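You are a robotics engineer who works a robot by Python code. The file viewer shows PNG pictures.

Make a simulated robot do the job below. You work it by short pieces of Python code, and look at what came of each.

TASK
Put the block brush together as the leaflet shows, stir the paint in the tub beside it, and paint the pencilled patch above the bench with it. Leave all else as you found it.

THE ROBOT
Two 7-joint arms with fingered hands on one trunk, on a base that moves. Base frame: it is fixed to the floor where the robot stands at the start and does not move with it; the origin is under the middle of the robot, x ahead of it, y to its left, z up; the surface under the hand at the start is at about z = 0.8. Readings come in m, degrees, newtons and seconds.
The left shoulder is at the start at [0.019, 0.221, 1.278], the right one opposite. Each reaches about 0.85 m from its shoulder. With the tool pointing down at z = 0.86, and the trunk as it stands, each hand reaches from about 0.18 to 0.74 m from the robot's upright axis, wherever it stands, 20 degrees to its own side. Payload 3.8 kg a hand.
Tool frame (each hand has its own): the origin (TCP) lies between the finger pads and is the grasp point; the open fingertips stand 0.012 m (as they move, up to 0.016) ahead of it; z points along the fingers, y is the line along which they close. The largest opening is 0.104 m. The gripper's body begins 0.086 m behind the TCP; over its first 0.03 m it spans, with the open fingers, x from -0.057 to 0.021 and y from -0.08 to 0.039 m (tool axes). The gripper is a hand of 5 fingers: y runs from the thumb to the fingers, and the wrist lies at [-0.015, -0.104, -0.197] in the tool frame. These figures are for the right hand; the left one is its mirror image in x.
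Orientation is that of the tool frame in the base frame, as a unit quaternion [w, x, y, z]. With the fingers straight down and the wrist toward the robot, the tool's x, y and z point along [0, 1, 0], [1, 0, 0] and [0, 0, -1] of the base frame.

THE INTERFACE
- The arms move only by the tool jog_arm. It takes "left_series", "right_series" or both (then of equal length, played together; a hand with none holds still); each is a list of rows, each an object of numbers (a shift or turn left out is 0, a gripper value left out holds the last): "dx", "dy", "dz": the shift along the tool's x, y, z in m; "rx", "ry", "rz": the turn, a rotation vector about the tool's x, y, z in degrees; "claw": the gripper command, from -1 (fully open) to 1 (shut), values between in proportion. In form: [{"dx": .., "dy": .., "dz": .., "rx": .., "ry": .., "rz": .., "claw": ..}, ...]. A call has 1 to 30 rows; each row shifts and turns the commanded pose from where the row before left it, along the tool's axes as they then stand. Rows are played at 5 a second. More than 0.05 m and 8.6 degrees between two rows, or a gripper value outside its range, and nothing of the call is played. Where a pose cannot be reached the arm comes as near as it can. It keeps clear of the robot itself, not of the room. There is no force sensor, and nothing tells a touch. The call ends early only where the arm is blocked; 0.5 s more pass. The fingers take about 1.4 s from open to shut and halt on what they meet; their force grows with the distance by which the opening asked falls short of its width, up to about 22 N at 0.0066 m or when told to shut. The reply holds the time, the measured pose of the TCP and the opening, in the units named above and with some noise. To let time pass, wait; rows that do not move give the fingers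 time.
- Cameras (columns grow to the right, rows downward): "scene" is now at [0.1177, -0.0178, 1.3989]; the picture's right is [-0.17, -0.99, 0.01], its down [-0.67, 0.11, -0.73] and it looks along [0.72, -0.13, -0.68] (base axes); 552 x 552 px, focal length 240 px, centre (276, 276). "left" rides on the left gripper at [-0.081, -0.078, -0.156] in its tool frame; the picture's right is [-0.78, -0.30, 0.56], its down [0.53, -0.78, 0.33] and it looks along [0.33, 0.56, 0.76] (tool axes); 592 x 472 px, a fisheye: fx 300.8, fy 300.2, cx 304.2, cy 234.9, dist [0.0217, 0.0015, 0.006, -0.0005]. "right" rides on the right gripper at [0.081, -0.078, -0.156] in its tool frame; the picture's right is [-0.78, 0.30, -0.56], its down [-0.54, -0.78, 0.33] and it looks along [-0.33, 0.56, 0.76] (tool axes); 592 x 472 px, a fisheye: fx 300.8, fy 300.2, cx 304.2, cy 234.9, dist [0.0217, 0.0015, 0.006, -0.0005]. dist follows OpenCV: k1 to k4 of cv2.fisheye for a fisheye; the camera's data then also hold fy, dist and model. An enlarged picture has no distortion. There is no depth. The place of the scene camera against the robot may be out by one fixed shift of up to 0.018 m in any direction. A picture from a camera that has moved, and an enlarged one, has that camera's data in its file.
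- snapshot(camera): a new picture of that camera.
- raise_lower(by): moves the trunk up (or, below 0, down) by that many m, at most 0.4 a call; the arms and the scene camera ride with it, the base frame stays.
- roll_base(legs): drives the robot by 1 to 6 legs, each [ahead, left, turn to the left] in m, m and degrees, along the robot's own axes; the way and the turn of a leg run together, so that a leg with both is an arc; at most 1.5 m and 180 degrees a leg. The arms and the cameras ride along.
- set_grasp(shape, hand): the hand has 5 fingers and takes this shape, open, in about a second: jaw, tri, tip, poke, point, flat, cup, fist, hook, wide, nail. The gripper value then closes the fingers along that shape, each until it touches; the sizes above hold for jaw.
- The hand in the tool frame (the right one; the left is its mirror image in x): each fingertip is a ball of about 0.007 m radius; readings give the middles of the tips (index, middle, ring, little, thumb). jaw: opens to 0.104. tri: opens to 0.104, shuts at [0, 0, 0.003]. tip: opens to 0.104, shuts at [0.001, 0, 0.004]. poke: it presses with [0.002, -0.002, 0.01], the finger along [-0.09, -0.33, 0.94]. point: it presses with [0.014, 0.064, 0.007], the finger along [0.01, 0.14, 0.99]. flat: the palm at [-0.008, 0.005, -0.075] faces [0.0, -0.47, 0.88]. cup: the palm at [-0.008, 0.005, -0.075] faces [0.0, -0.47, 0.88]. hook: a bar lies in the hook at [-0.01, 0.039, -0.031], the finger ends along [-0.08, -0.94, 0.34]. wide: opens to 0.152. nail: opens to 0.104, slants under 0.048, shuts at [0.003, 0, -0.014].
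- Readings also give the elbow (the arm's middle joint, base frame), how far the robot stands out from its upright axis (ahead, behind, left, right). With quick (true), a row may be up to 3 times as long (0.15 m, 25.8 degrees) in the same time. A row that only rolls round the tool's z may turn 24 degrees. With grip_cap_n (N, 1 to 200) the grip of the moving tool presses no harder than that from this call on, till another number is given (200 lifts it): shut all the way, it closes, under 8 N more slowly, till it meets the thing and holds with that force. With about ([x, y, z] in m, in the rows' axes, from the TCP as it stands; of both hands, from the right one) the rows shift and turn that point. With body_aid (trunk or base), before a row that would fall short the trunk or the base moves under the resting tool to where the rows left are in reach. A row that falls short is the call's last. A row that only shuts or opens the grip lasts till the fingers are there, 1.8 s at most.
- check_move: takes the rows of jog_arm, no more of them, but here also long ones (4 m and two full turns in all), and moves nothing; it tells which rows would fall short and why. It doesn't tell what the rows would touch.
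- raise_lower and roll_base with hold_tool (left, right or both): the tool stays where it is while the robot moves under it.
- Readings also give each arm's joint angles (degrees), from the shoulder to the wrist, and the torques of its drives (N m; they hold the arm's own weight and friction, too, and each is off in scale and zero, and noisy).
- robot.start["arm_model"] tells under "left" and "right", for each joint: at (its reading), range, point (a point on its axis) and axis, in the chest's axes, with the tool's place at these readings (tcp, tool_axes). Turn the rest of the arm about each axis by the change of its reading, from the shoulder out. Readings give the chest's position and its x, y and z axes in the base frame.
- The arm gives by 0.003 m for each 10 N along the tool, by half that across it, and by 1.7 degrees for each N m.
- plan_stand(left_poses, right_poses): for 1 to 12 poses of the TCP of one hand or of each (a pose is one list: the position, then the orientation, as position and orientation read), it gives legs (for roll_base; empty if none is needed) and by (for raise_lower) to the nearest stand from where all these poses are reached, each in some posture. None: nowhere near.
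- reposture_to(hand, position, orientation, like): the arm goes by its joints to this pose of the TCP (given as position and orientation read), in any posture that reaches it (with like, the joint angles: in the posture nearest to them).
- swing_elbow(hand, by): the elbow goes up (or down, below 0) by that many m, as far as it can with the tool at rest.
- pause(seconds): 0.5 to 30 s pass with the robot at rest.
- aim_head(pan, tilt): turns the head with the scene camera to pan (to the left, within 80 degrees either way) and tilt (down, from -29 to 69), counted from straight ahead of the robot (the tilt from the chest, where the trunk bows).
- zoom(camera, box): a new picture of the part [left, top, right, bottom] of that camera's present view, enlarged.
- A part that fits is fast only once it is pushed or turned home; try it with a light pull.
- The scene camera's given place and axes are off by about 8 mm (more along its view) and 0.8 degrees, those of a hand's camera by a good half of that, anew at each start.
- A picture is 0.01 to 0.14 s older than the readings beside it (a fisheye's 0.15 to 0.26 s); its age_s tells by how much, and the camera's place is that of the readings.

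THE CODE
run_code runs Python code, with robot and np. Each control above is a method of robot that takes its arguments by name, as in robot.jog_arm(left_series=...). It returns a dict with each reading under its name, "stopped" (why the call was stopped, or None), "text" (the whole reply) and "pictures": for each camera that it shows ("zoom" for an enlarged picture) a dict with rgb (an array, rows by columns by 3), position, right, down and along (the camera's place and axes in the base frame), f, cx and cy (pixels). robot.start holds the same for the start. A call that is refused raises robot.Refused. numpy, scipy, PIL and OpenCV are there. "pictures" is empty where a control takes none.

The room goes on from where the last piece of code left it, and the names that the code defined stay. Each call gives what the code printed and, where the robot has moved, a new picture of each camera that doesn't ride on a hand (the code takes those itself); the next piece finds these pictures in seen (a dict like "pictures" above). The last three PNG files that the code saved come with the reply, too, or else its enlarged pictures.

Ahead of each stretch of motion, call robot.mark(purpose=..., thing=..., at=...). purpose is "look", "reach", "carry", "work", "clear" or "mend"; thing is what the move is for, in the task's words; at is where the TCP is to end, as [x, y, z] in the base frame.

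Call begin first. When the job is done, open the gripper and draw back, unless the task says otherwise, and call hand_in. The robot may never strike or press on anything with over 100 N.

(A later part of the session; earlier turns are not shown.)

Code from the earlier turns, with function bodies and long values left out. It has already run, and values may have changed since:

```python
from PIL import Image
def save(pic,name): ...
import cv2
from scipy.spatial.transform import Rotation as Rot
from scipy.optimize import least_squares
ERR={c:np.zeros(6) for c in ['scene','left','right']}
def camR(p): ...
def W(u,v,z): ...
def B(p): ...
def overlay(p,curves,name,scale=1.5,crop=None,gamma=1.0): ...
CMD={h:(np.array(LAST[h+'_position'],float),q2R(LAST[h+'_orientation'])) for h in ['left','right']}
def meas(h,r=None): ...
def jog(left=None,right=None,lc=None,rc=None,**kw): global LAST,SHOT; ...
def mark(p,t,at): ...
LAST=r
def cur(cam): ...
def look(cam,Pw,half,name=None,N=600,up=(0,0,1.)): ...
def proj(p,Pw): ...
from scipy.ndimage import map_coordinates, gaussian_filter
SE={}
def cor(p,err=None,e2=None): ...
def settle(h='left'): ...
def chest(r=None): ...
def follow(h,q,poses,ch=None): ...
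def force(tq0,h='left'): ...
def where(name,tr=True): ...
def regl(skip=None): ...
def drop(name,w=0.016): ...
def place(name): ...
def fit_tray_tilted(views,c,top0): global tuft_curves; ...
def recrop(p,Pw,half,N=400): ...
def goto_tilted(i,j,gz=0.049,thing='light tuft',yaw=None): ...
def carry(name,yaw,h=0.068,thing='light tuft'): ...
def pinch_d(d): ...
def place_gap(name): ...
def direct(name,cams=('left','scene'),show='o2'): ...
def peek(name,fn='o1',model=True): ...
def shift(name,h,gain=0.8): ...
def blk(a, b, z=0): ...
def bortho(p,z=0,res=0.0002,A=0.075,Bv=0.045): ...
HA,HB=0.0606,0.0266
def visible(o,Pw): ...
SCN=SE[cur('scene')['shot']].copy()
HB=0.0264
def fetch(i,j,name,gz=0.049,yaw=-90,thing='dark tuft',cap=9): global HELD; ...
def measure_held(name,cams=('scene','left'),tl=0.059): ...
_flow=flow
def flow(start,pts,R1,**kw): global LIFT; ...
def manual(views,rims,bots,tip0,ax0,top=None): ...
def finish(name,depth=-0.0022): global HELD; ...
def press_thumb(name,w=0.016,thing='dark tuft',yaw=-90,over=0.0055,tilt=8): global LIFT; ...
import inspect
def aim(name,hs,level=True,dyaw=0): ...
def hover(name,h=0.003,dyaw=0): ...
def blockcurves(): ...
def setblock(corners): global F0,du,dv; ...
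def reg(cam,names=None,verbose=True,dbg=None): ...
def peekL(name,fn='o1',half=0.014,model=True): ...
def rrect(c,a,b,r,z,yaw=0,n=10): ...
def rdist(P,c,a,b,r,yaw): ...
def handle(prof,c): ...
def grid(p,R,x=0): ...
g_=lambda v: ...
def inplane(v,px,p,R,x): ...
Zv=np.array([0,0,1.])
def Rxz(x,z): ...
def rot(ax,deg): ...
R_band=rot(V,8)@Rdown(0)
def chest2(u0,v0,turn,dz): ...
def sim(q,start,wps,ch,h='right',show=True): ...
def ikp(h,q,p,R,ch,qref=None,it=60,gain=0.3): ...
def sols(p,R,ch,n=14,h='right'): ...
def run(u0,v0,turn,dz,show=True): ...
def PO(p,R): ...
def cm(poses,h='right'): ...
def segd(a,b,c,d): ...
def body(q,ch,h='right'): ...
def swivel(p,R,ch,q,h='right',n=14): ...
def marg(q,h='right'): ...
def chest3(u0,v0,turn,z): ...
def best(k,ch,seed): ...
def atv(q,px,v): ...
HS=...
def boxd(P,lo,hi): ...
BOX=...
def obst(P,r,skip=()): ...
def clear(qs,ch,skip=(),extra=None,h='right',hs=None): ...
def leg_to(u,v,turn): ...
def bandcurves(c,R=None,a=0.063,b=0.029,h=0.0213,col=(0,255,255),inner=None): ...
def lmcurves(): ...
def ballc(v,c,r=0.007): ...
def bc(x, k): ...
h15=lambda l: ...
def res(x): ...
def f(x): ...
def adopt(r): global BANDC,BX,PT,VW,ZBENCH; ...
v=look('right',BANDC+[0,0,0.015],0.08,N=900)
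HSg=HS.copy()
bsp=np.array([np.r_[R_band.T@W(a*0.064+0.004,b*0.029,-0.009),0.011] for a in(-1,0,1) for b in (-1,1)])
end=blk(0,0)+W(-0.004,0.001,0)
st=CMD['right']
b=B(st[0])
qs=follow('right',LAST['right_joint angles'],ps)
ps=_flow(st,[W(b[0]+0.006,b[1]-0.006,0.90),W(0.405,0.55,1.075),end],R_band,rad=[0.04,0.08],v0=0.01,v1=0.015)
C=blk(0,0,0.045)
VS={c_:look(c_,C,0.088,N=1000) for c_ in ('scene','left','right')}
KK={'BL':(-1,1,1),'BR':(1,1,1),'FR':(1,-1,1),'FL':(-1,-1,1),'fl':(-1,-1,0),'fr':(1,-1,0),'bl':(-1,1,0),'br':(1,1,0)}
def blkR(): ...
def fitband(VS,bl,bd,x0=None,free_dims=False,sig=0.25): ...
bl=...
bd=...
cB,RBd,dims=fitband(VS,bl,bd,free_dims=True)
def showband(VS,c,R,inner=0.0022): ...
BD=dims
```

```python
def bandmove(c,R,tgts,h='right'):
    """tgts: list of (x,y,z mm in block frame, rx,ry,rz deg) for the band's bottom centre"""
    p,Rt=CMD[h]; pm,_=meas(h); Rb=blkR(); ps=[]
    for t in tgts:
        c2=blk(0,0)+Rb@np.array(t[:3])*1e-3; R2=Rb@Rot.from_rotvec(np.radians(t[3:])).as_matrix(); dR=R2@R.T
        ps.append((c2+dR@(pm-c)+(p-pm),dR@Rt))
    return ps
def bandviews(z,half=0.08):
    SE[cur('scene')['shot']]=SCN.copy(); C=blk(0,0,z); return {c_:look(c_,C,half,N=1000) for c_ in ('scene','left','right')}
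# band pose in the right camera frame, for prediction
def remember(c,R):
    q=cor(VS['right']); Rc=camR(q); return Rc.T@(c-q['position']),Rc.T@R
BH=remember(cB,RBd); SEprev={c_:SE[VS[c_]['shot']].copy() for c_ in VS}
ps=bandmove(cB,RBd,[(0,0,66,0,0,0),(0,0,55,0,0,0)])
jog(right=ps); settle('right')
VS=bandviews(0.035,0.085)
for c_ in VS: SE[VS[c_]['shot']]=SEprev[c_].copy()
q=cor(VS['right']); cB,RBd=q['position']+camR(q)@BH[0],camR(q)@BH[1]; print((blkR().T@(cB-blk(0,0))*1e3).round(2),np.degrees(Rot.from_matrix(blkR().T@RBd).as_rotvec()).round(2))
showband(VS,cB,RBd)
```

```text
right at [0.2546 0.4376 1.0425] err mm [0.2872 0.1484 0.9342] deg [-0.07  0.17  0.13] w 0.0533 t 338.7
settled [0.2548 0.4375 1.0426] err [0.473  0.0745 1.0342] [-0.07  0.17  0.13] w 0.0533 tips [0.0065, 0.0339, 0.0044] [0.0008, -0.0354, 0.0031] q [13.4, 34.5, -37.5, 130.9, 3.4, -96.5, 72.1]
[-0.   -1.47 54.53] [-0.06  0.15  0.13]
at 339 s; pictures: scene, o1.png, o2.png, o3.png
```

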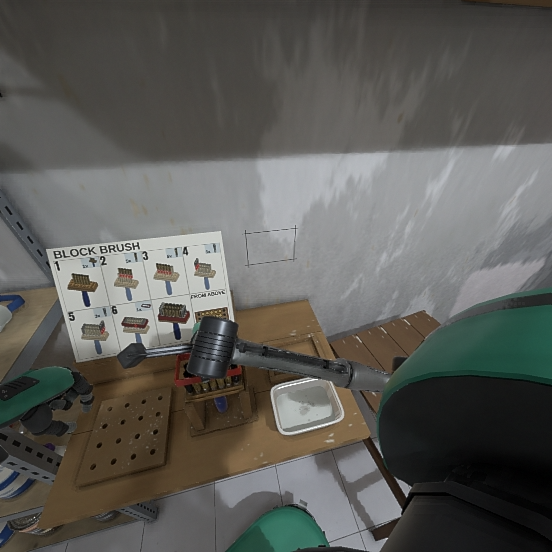

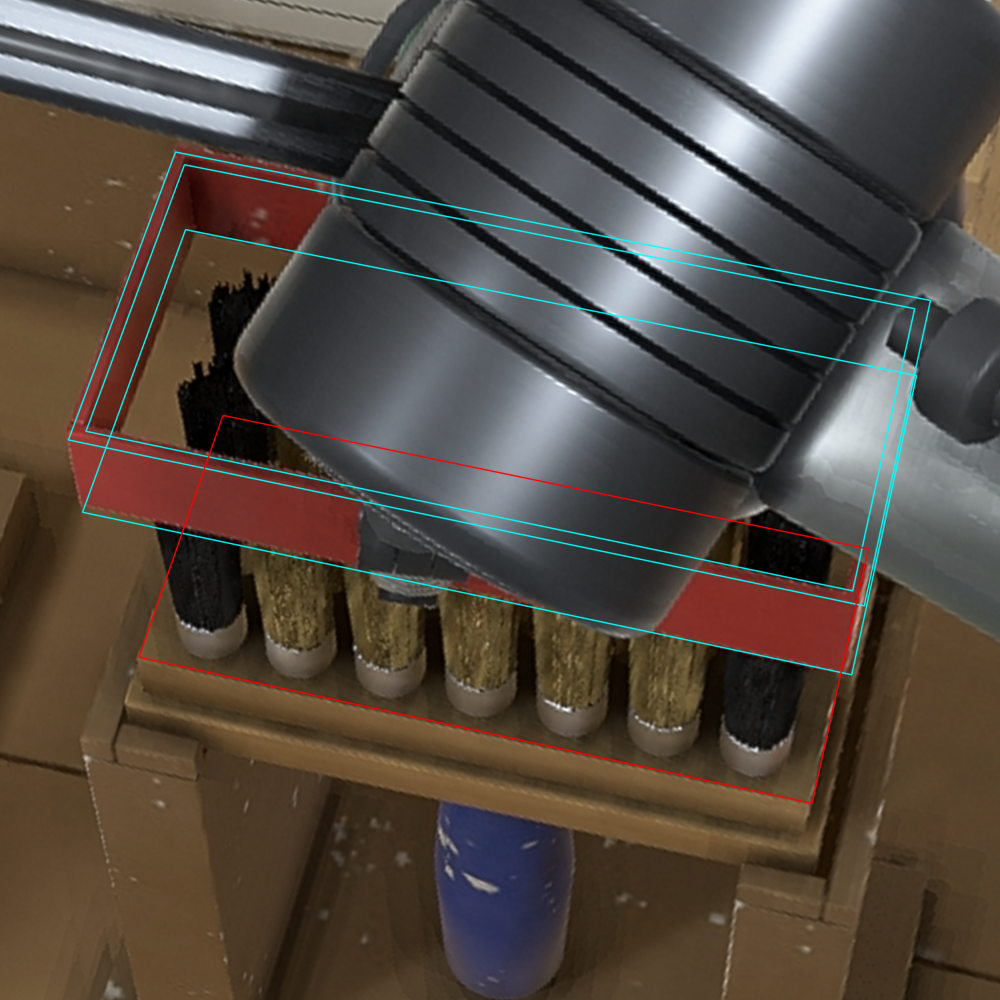

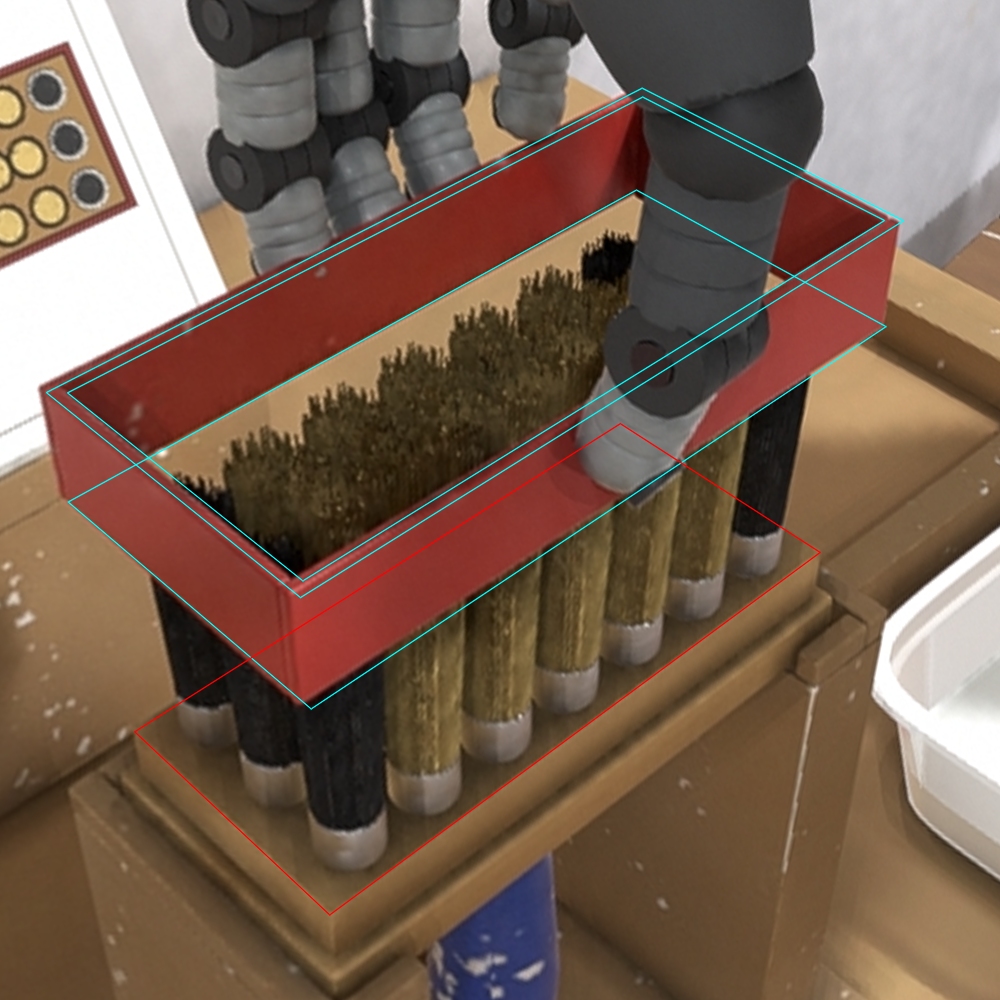

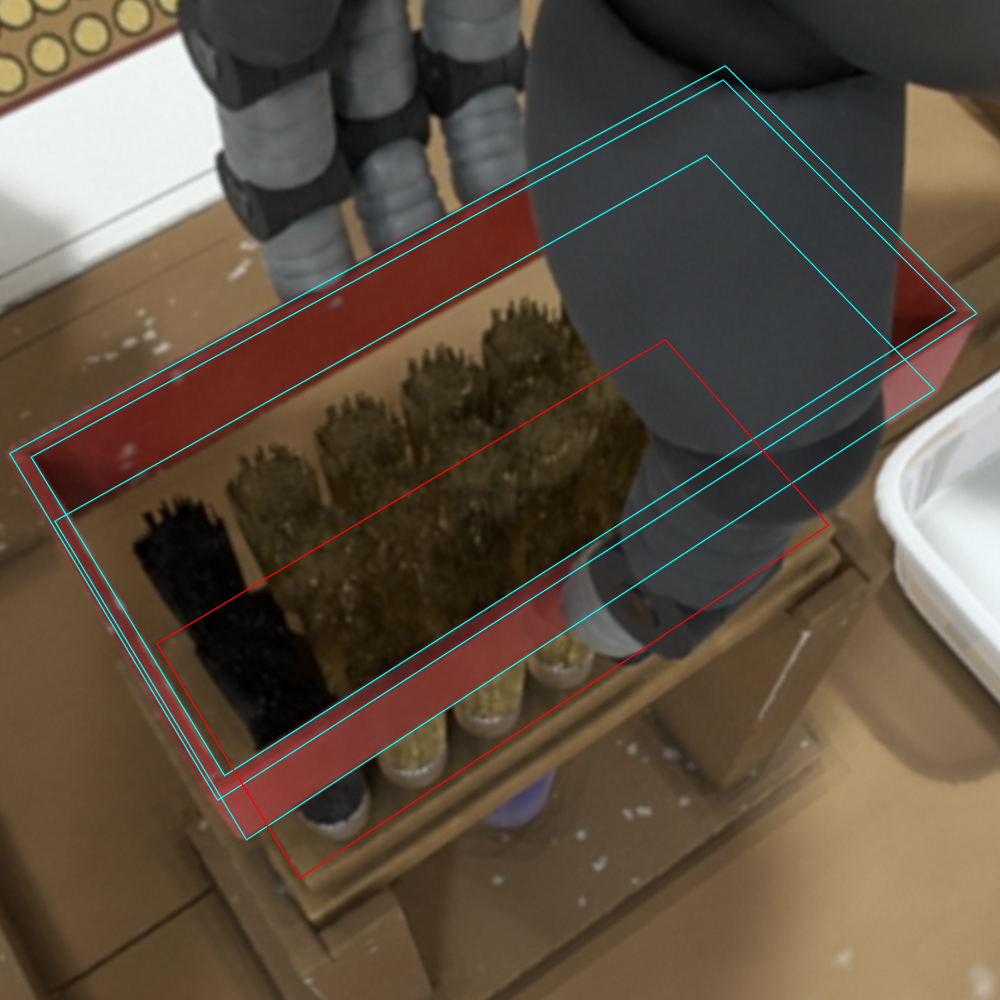

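```python
WALL=0.0023
def redness(v):
    im=v['rgb'].astype(float); return gaussian_filter((im[...,0]-1.0*im[...,1]-0.6*np.maximum(im[...,1]-im[...,2],0))/(im[...,0]+12),1.0)
def bandedges():
    a,b,h=BD; E=[]; t=np.linspace(0.03,0.97,40)[:,None]
    for aa,bb in ((a,b),(a-WALL,b-WALL)):
        cs=np.array([[-aa,-bb],[aa,-bb],[aa,bb],[-aa,bb]])
        for i in range(4):
            for z in (0,h):
                p0,p1=np.r_[cs[i],z],np.r_[cs[(i+1)%4],z]; tt=t if i%2==0 else t[::2]; E.append((p0+(p1-p0)*tt,(p1-p0)/np.linalg.norm(p1-p0)))
            if aa==a: p0,p1=np.r_[cs[i],0],np.r_[cs[i],h]; E.append((p0+(p1-p0)*t[3:-3:4],np.array([0,0,1.])))
    return np.vstack([e for e,_ in E]),np.vstack([np.tile(d,(len(e),1)) for e,d in E])
def bandmask(q,c,R,N):
    a,b,h=BD; m=np.zeros((N,N),np.uint8)
    for x0,x1,y0,y1 in ((-a,a,-b,-b+WALL),(-a,a,b-WALL,b),(-a,-a+WALL,-b,b),(a-WALL,a,-b,b)):
        uv=proj(q,c+np.array([[x,y,z] for x in(x0,x1) for y in(y0,y1) for z in(0,h)])@R.T); cv2.fillConvexPoly(m,cv2.convexHull(np.round(uv).astype(np.int32)),1)
    return m
def refband(VS,c,R,cams=('scene','left'),rngs=(16,8,5)):
    P0,D0=bandedges(); red={k:redness(VS[k]) for k in cams}
    for rg in rngs:
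        obs=[]
        for k in cams:
            q=cor(VS[k]); N=len(red[k]); m=bandmask(q,c,R,N); uv=proj(q,c+P0@R.T); tn=proj(q,c+(P0+D0*1e-3)@R.T)-uv; n=np.c_[tn[:,1],-tn[:,0]]/np.linalg.norm(tn,axis=1)[:,None]
            at=lambda im,x:map_coordinates(im,[x[...,1],x[...,0]],order=1,mode='nearest')
            s=at(m.astype(float),uv-3*n)-at(m.astype(float),uv+3*n); ok=np.abs(s)>0.9; n=n*np.sign(s)[:,None]
            ts=np.arange(-rg-4,rg+4.1,0.5); val=at(red[k],uv[:,None]+ts[None,:,None]*n[:,None]); g=val[:,:-8]-val[:,8:]; g[:,:4]=g[:,-4:]=-1; j=g.argmax(1); ii=np.arange(len(j))
            ok&=(g.max(1)>0.2)&(val[ii,j]>0.38)&(val[ii,j+8]<0.3)&(j>4)&(j<g.shape[1]-5)
            obs.append((q,P0[ok],uv[ok]+ts[j+4][ok,None]*n[ok],n[ok]))
        def pose(x): return c+x[:3]*1e-3,Rot.from_rotvec(np.radians(x[3:])).as_matrix()@R
        def f(x):
            c2,R2=pose(x); return np.concatenate([((proj(q,c2+P@R2.T)-e)*n).sum(1) for q,P,e,n in obs]+[x/1.5])
        r=least_squares(f,np.zeros(6),loss='cauchy',f_scale=1.2); c,R=pose(r.x)
    x=blkR().T@(c-blk(0,0))*1e3; w=np.degrees(Rot.from_matrix(blkR().T@R).as_rotvec())
    print('band',x.round(2),'rot',w.round(2),'n',[len(o[1]) for o in obs],'mad px %.2f'%np.median(np.abs(r.fun))); return c,R
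bl={'scene':dict(FL=(141,658),FR=(813,803)),'left':dict(FL=(331,914),FR=(821,552),BL=(135,732)),'right':dict()}
bd={'scene':dict(BL=(178,146),FL=(69,432),fl=(81,505),FR=(865,597),fr=(853,669)),'left':dict(BL=(39,387),bl=(60,494),FL=(289,593),fl=(301,703),FR=(897,218),fr=(881,323)),'right':dict(BL=(10,453),FL=(217,799),fl=(246,841),FR=(977,314),fr=(938,390))}
c1,R1,_=fitband(VS,bl,bd,x0=[0,0,55,0,0,0])
cB,RBd=refband(VS,c1,R1); _=refband(VS,c1,R1,cams=('left',));_=refband(VS,c1,R1,cams=('scene',))
SEprev={c_:SE[VS[c_]['shot']].copy() for c_ in VS}; BH=remember(cB,RBd)
Image.fromarray(np.concatenate([overlay(VS[c_],bandcurves(cB,RBd,*BD,inner=WALL)+[blockcurves()[0]],None,scale=0.8) for c_ in ('scene','left')],1)).save('o1.png')
```

```text
band bottom centre mm [-0.41 -0.18 54.8 ] rot deg [-0.07  0.04 -0.12] dims [63.58 29.41 21.57] rms 0.65 sd [0.2  0.27 0.36 0.28 0.19 0.13]
[[-0.9  0.5 -0.  -1.1  0.3  3.7]
 [ 1.2  0.2  0.1 -0.1  0.1  1.3]
 [ 0.4 -1.6  0.3  1.4  0.1 -1.6]]
band [-0.81 -0.19 54.77] rot [ 1.56 -0.41 -0.64] n [78, 121] mad px 1.35
band [ 1.15  2.34 52.26] rot [ 2.02 -1.87 -2.26] n [114] mad px 0.52
band [-1.53  0.55 52.4 ] rot [ 1.39  1.24 -0.4 ] n [87] mad px 0.51
at 339 s; pictures: o1.png
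```

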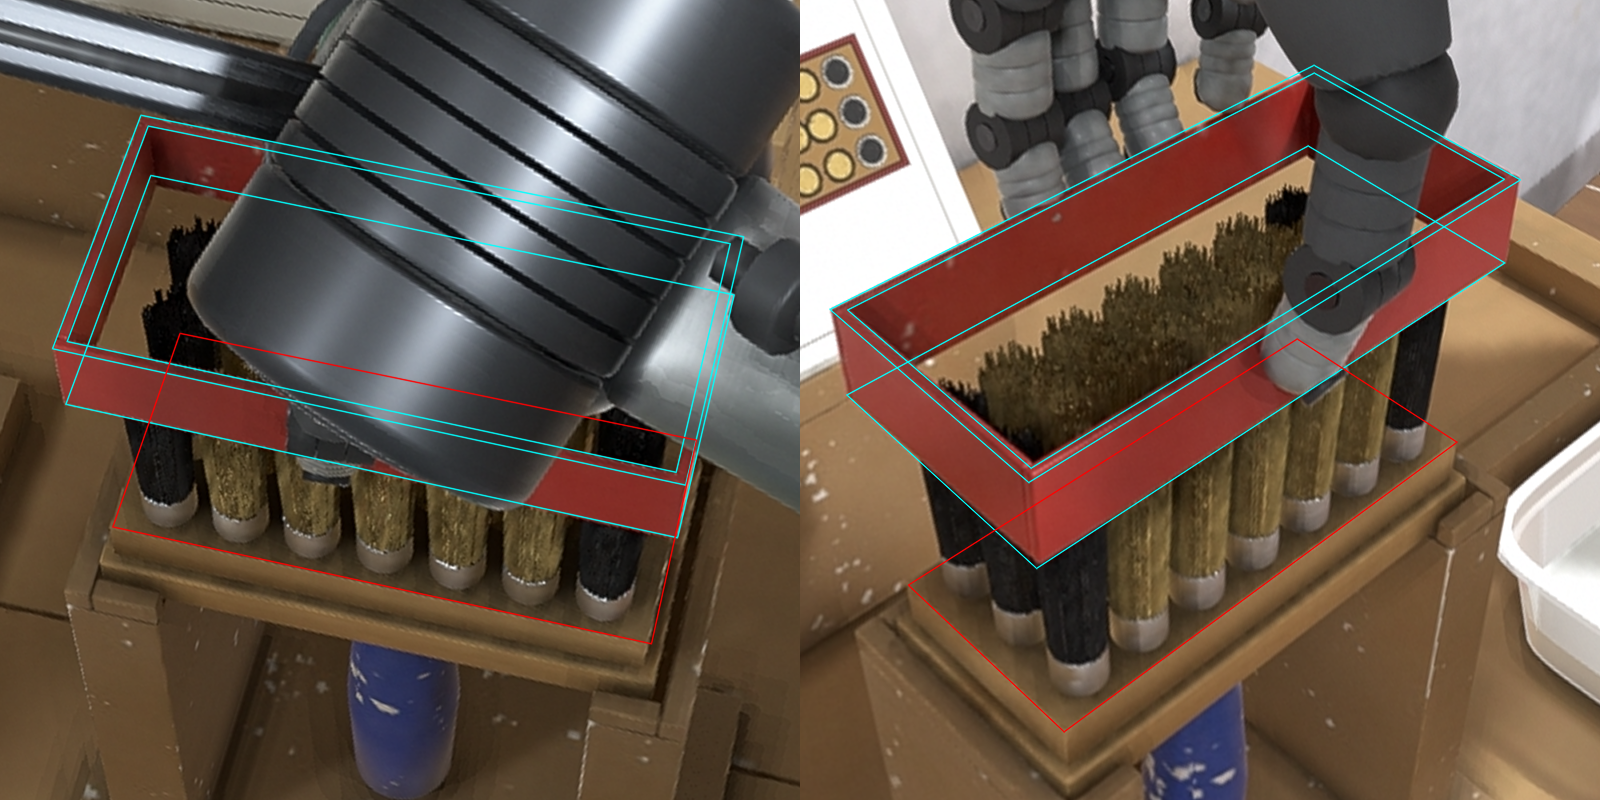

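```python
cB,RBd=c1,R1; BH=remember(cB,RBd)
ps=bandmove(cB,RBd,[(0,0,z,0,0,0) for z in (47,33,18,8,3)])
jog(right=ps); settle('right'); print(LAST['right_fingertips'])
VS=bandviews(0.008,0.075)
for k,c_ in enumerate(VS): SE[VS[c_]['shot']]=SEprev[c_].copy(); save(VS[c_],'o%d.png'%(k+1))
```

```text
right at [0.2548 0.438  0.9905] err mm [0.0817 0.4615 0.7313] deg [-0.13  0.21  0.16] w 0.0533 t 340.5
settled [0.255  0.4385 0.9901] err [0.2665 0.9261 0.3313] [-0.14  0.22  0.  ] w 0.0533 tips [0.0065, 0.0339, 0.0044] [0.0008, -0.0354, 0.0031] q [9.6, 35.6, -40.3, 125.4, -0.5, -87.9, 75.1]
[[0.0065, 0.0339, 0.0044], [-0.0111, 0.0354, 0.0049], [-0.0283, 0.0355, -0.0008], [-0.0414, 0.0305, -0.0121], [0.0008, -0.0354, 0.0031]]
at 341 s; pictures: scene, o1.png, o2.png, o3.png
```

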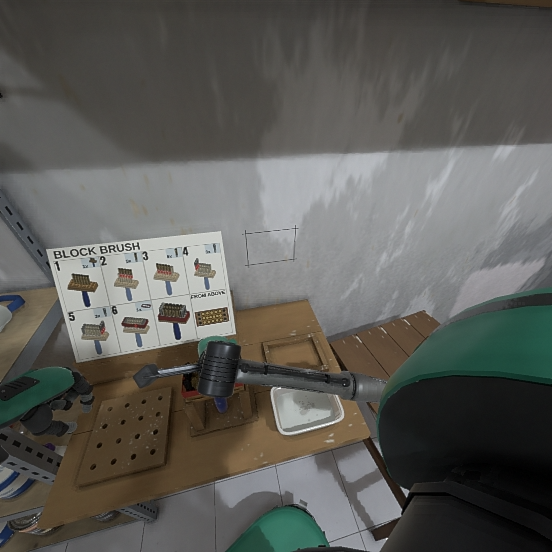

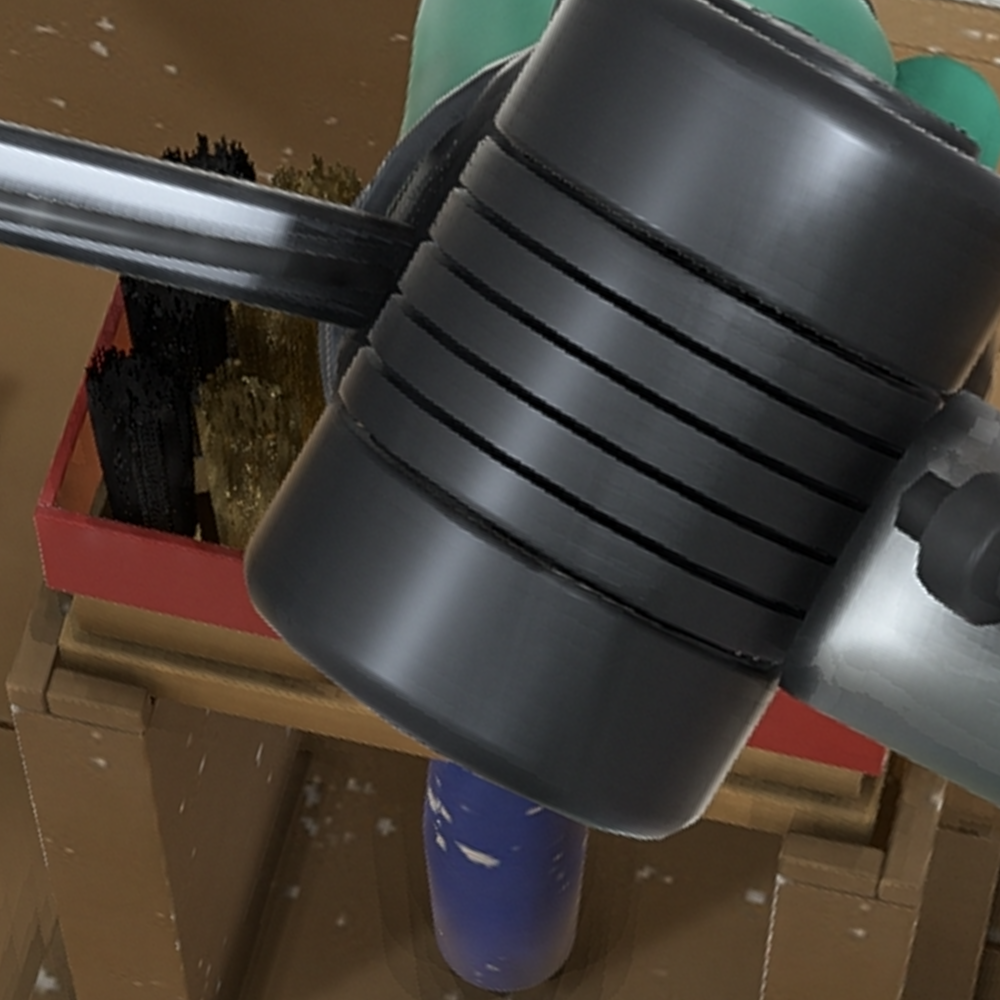

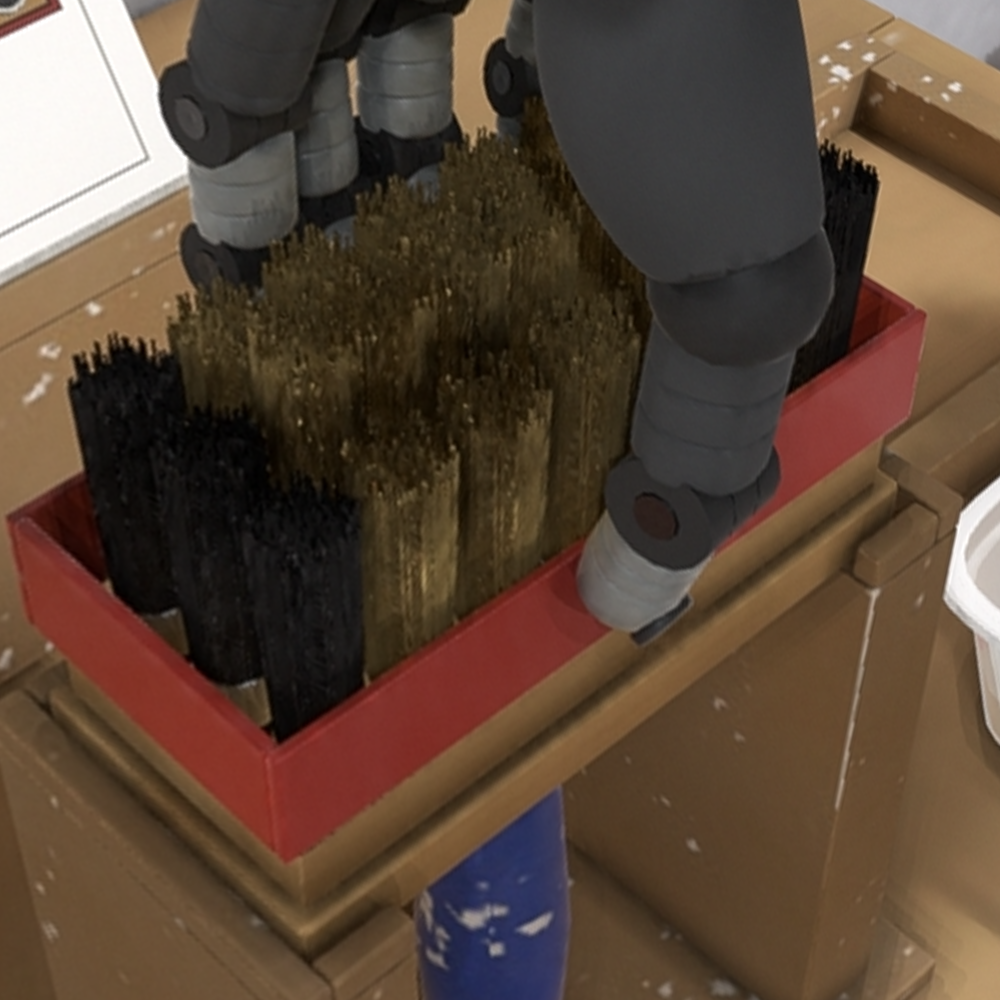

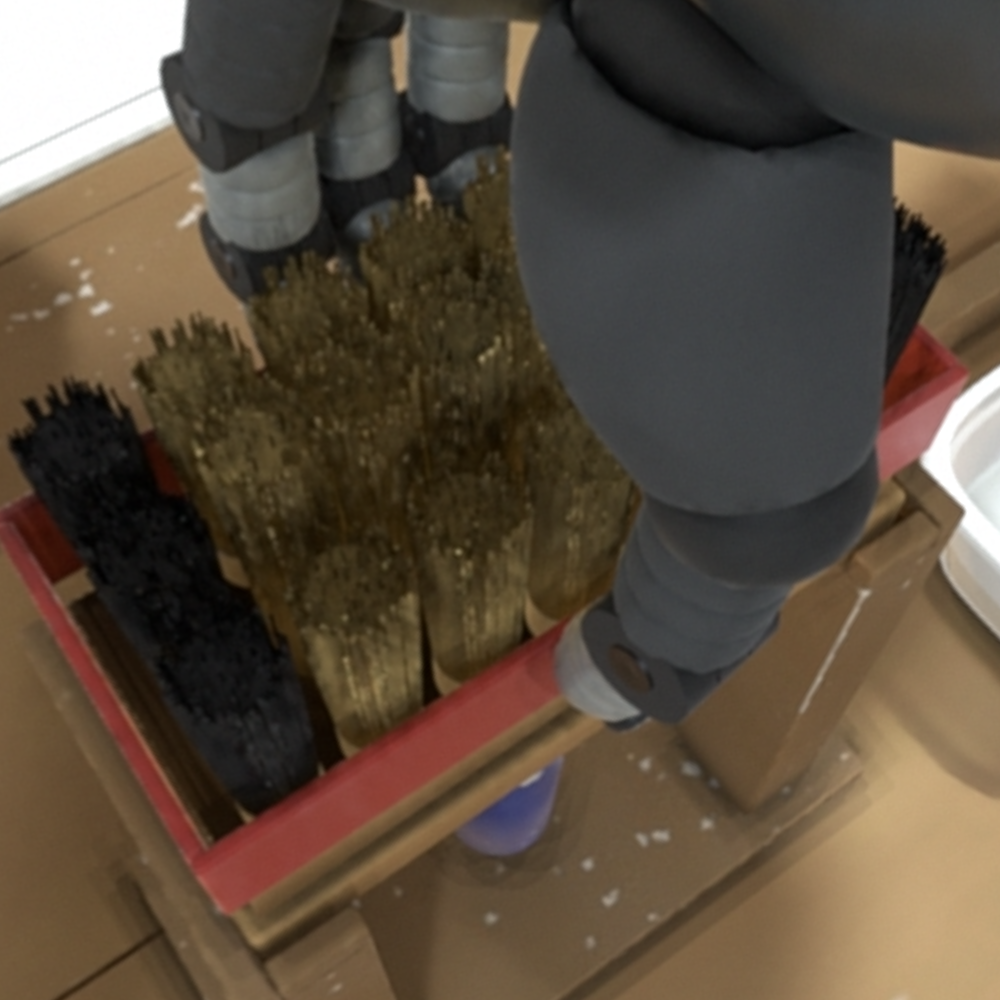

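```python
HSTEP=0.010
src=inspect.getsource(fitband).replace("P=blk(KK[k][0]*HA,KK[k][1]*HB)","P=blk(KK[k][0]*HA,KK[k][1]*HB,(KK[k][2]-1)*HSTEP)"); exec(src)
bl={'scene':dict(fl=(76,630),fr=(860,797)),'left':dict(fl=(303,905),fr=(880,472),bl=(67,680)),'right':dict()}
bd={'scene':dict(FL=(34,517),fl=(46,587),fr=(879,774)),'left':dict(BL=(6,518),bl=(29,621),FL=(268,756),fl=(288,862),FR=(926,313),fr=(909,418)),'right':dict(FL=(193,867),fl=(226,912),FR=(968,376))}
cB,RBd,_=fitband(VS,bl,bd,x0=[0,0,3,0,0,0])
stepc=[(blk(np.array([-HA,HA,HA,-HA,-HA]),np.array([-HB,-HB,HB,HB,-HB]),z),(255,255,0)) for z in (0,-HSTEP)]
for k,c_ in enumerate(('scene','left')): overlay(VS[c_],bandcurves(cB,RBd,*BD)+stepc,'o%d'%(k+1),scale=1,gamma=0.7)
```

```text
band bottom centre mm [0.14 1.59 1.51] rot deg [-1.05  0.34 -0.64] dims [63.58 29.4  21.57] rms 1.18 sd [0.21 0.29 0.42 0.34 0.26 0.18]
[[-0.2  0.2  0.3 -0.6  1.2  5.8]
 [ 1.4  0.1  1.  -0.7  1.  -0. ]
 [ 0.7 -0.5 -0.7  0.8 -0.  -3. ]]
at 341 s; pictures: o1.png, o2.png
```

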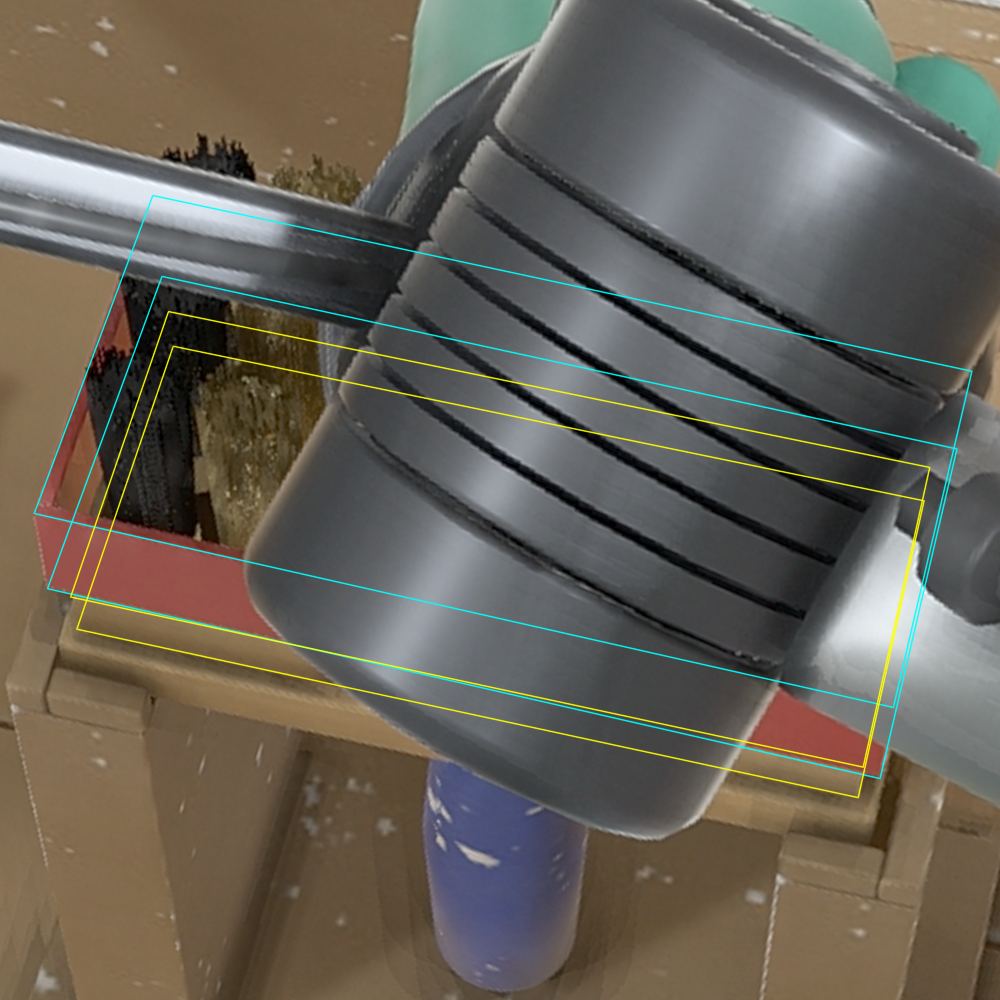

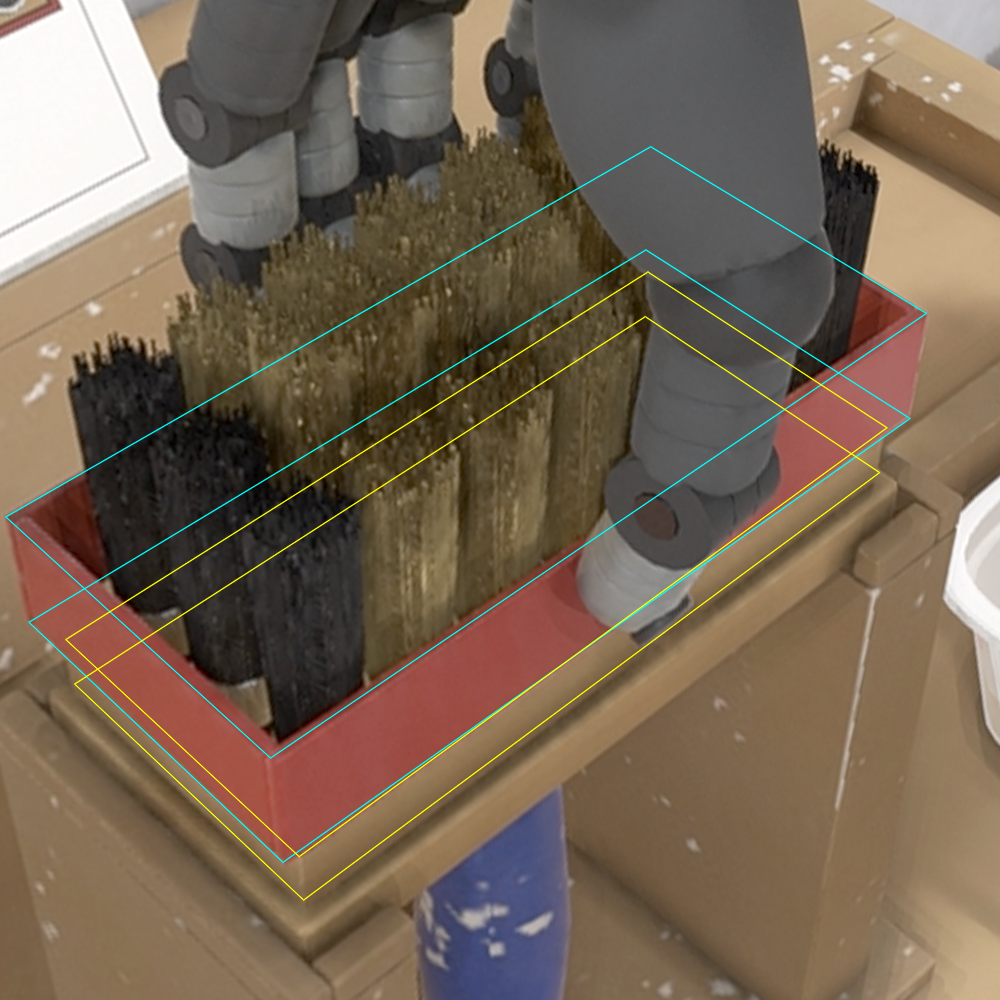

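```python
def crops(v,pts,curves=(),h=70,sc=3.5,gamma=0.65):
    out=[]
    for (x,y) in pts:
        x0=int(np.clip(x-h,0,len(v['rgb'])-2*h)); y0=int(np.clip(y-h,0,len(v['rgb'])-2*h)); print('origin',x0,y0,'scale',sc)
        out.append(overlay(v,list(curves),None,scale=sc,crop=(x0,y0,x0+2*h,y0+2*h),gamma=gamma))
    return np.concatenate(out,1)
Image.fromarray(crops(VS['left'],[(70,665),(298,900),(885,460)])).save('o1.png')
Image.fromarray(crops(VS['scene'],[(70,615),(865,790)])).save('o2.png')
Image.fromarray(crops(VS['right'],[(70,590),(235,890)])).save('o3.png')
```

```text
origin 0 595 scale 3.5
origin 228 830 scale 3.5
origin 815 390 scale 3.5
origin 0 545 scale 3.5
origin 795 720 scale 3.5
origin 0 520 scale 3.5
origin 165 820 scale 3.5
at 341 s; pictures: o1.png, o2.png, o3.png
```

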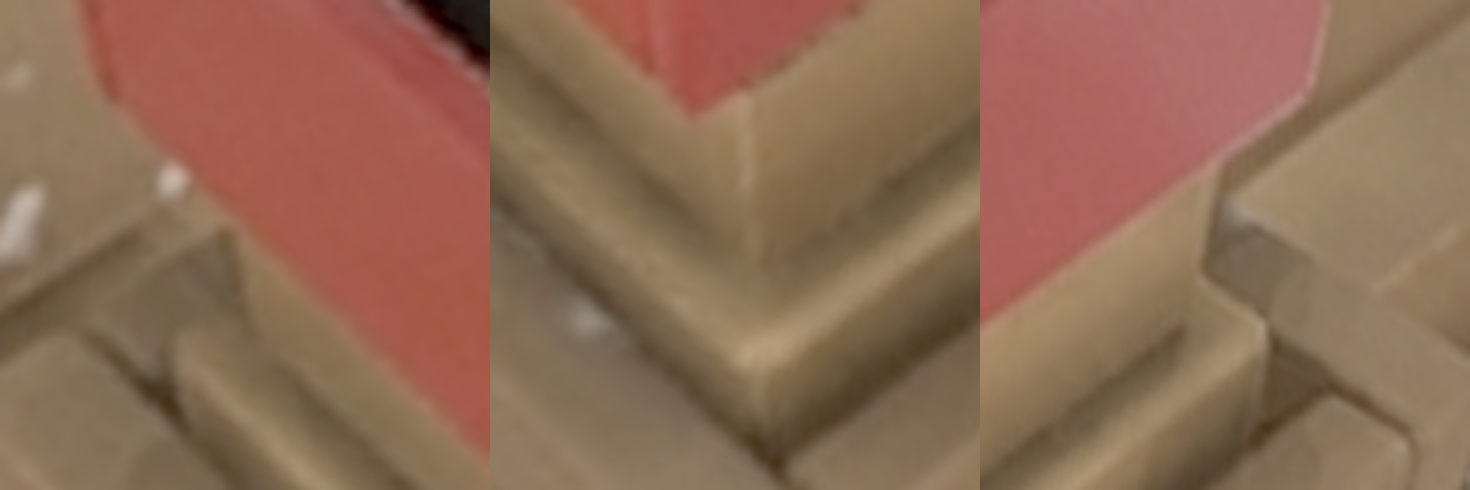

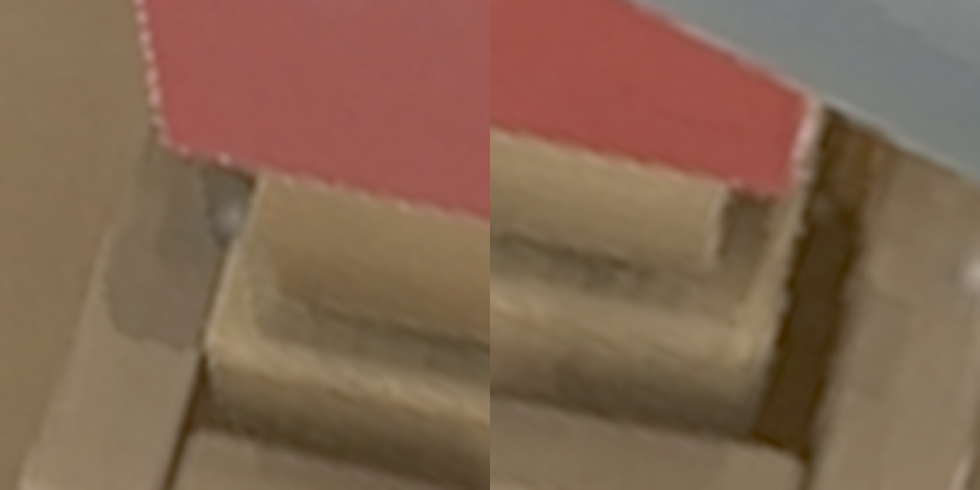

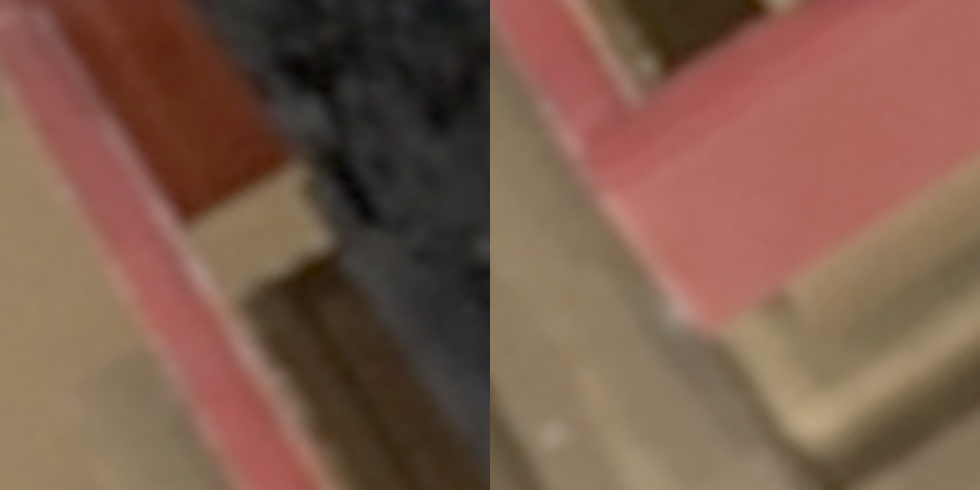

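```python
bl={'scene':dict(fl=(77,629),fr=(859.3,795.7)),'left':dict(fl=(303.7,908),fr=(878.4,468.6),bl=(73,686)),'right':dict(fl=(252,911))}
bd={'scene':dict(FL=(34,517),fl=(47.1,587.9),fr=(880.7,777)),'left':dict(BL=(6,518),bl=(30.9,624.4),FL=(268,756),fl=(286,864.6),FR=(926,313),fr=(907.9,418)),'right':dict(FL=(193,868),fl=(228.4,915.7),FR=(968,376))}
cB,RBd,_=fitband(VS,bl,bd,x0=[0,0,3,0,0,0])
tq0=np.array(LAST['right_joint torques'])
mark('work','band',np.r_[CMD['right'][0][:2],0.977])
ps=bandmove(cB,RBd,[(0.7,0.9,1.6,-2.5,1.2,0),(0.7,0.9,0.2,-2.5,1.2,0),(-0.4,-0.6,0.0,-2.5,1.2,0),(-0.3,-0.5,-1.8,-1,0.5,0),(0,-0.2,-4,0,0,0)])
jog(right=ps); settle('right'); print(LAST['right_fingertips'],force(tq0,'right').round(1))
VS=bandviews(0.008,0.075)
for k,c_ in enumerate(VS): SE[VS[c_]['shot']]=SEprev[c_].copy(); save(VS[c_],'o%d.png'%(k+1))
```

```text
band bottom centre mm [0.12 1.1  1.74] rot deg [-1.05  0.61 -0.46] dims [63.58 29.4  21.57] rms 1.09 sd [0.19 0.25 0.41 0.35 0.27 0.18]
[[-0.2  0.1  0.1 -0.7  0.9  5.2]
 [ 1.5 -0.1  0.7 -0.  -0.4  2.7]
 [ 0.7 -0.2 -0.7  0.4 -0.2 -3.7]]
right at [0.2539 0.4353 0.9839] err mm [-0.5566 -0.5664 -0.1162] deg [ 0.02  0.11 -0.13] w 0.0534 t 342.4
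settled [0.2539 0.4353 0.9837] err [-0.4637 -0.6033 -0.3162] [-0.07  0.04  0.03] w 0.0534 tips [0.0065, 0.0339, 0.0044] [0.0008, -0.0354, 0.0031] q [9.2, 35.5, -41.6, 125.1, -2.8, -87.3, 75.3]
[[0.0065, 0.0339, 0.0044], [-0.0111, 0.0354, 0.0049], [-0.0283, 0.0355, -0.0008], [-0.0414, 0.0305, -0.0121], [0.0008, -0.0354, 0.0031]] [ 2.  -1.6  0.6]
at 343 s; pictures: scene, o1.png, o2.png, o3.png
```

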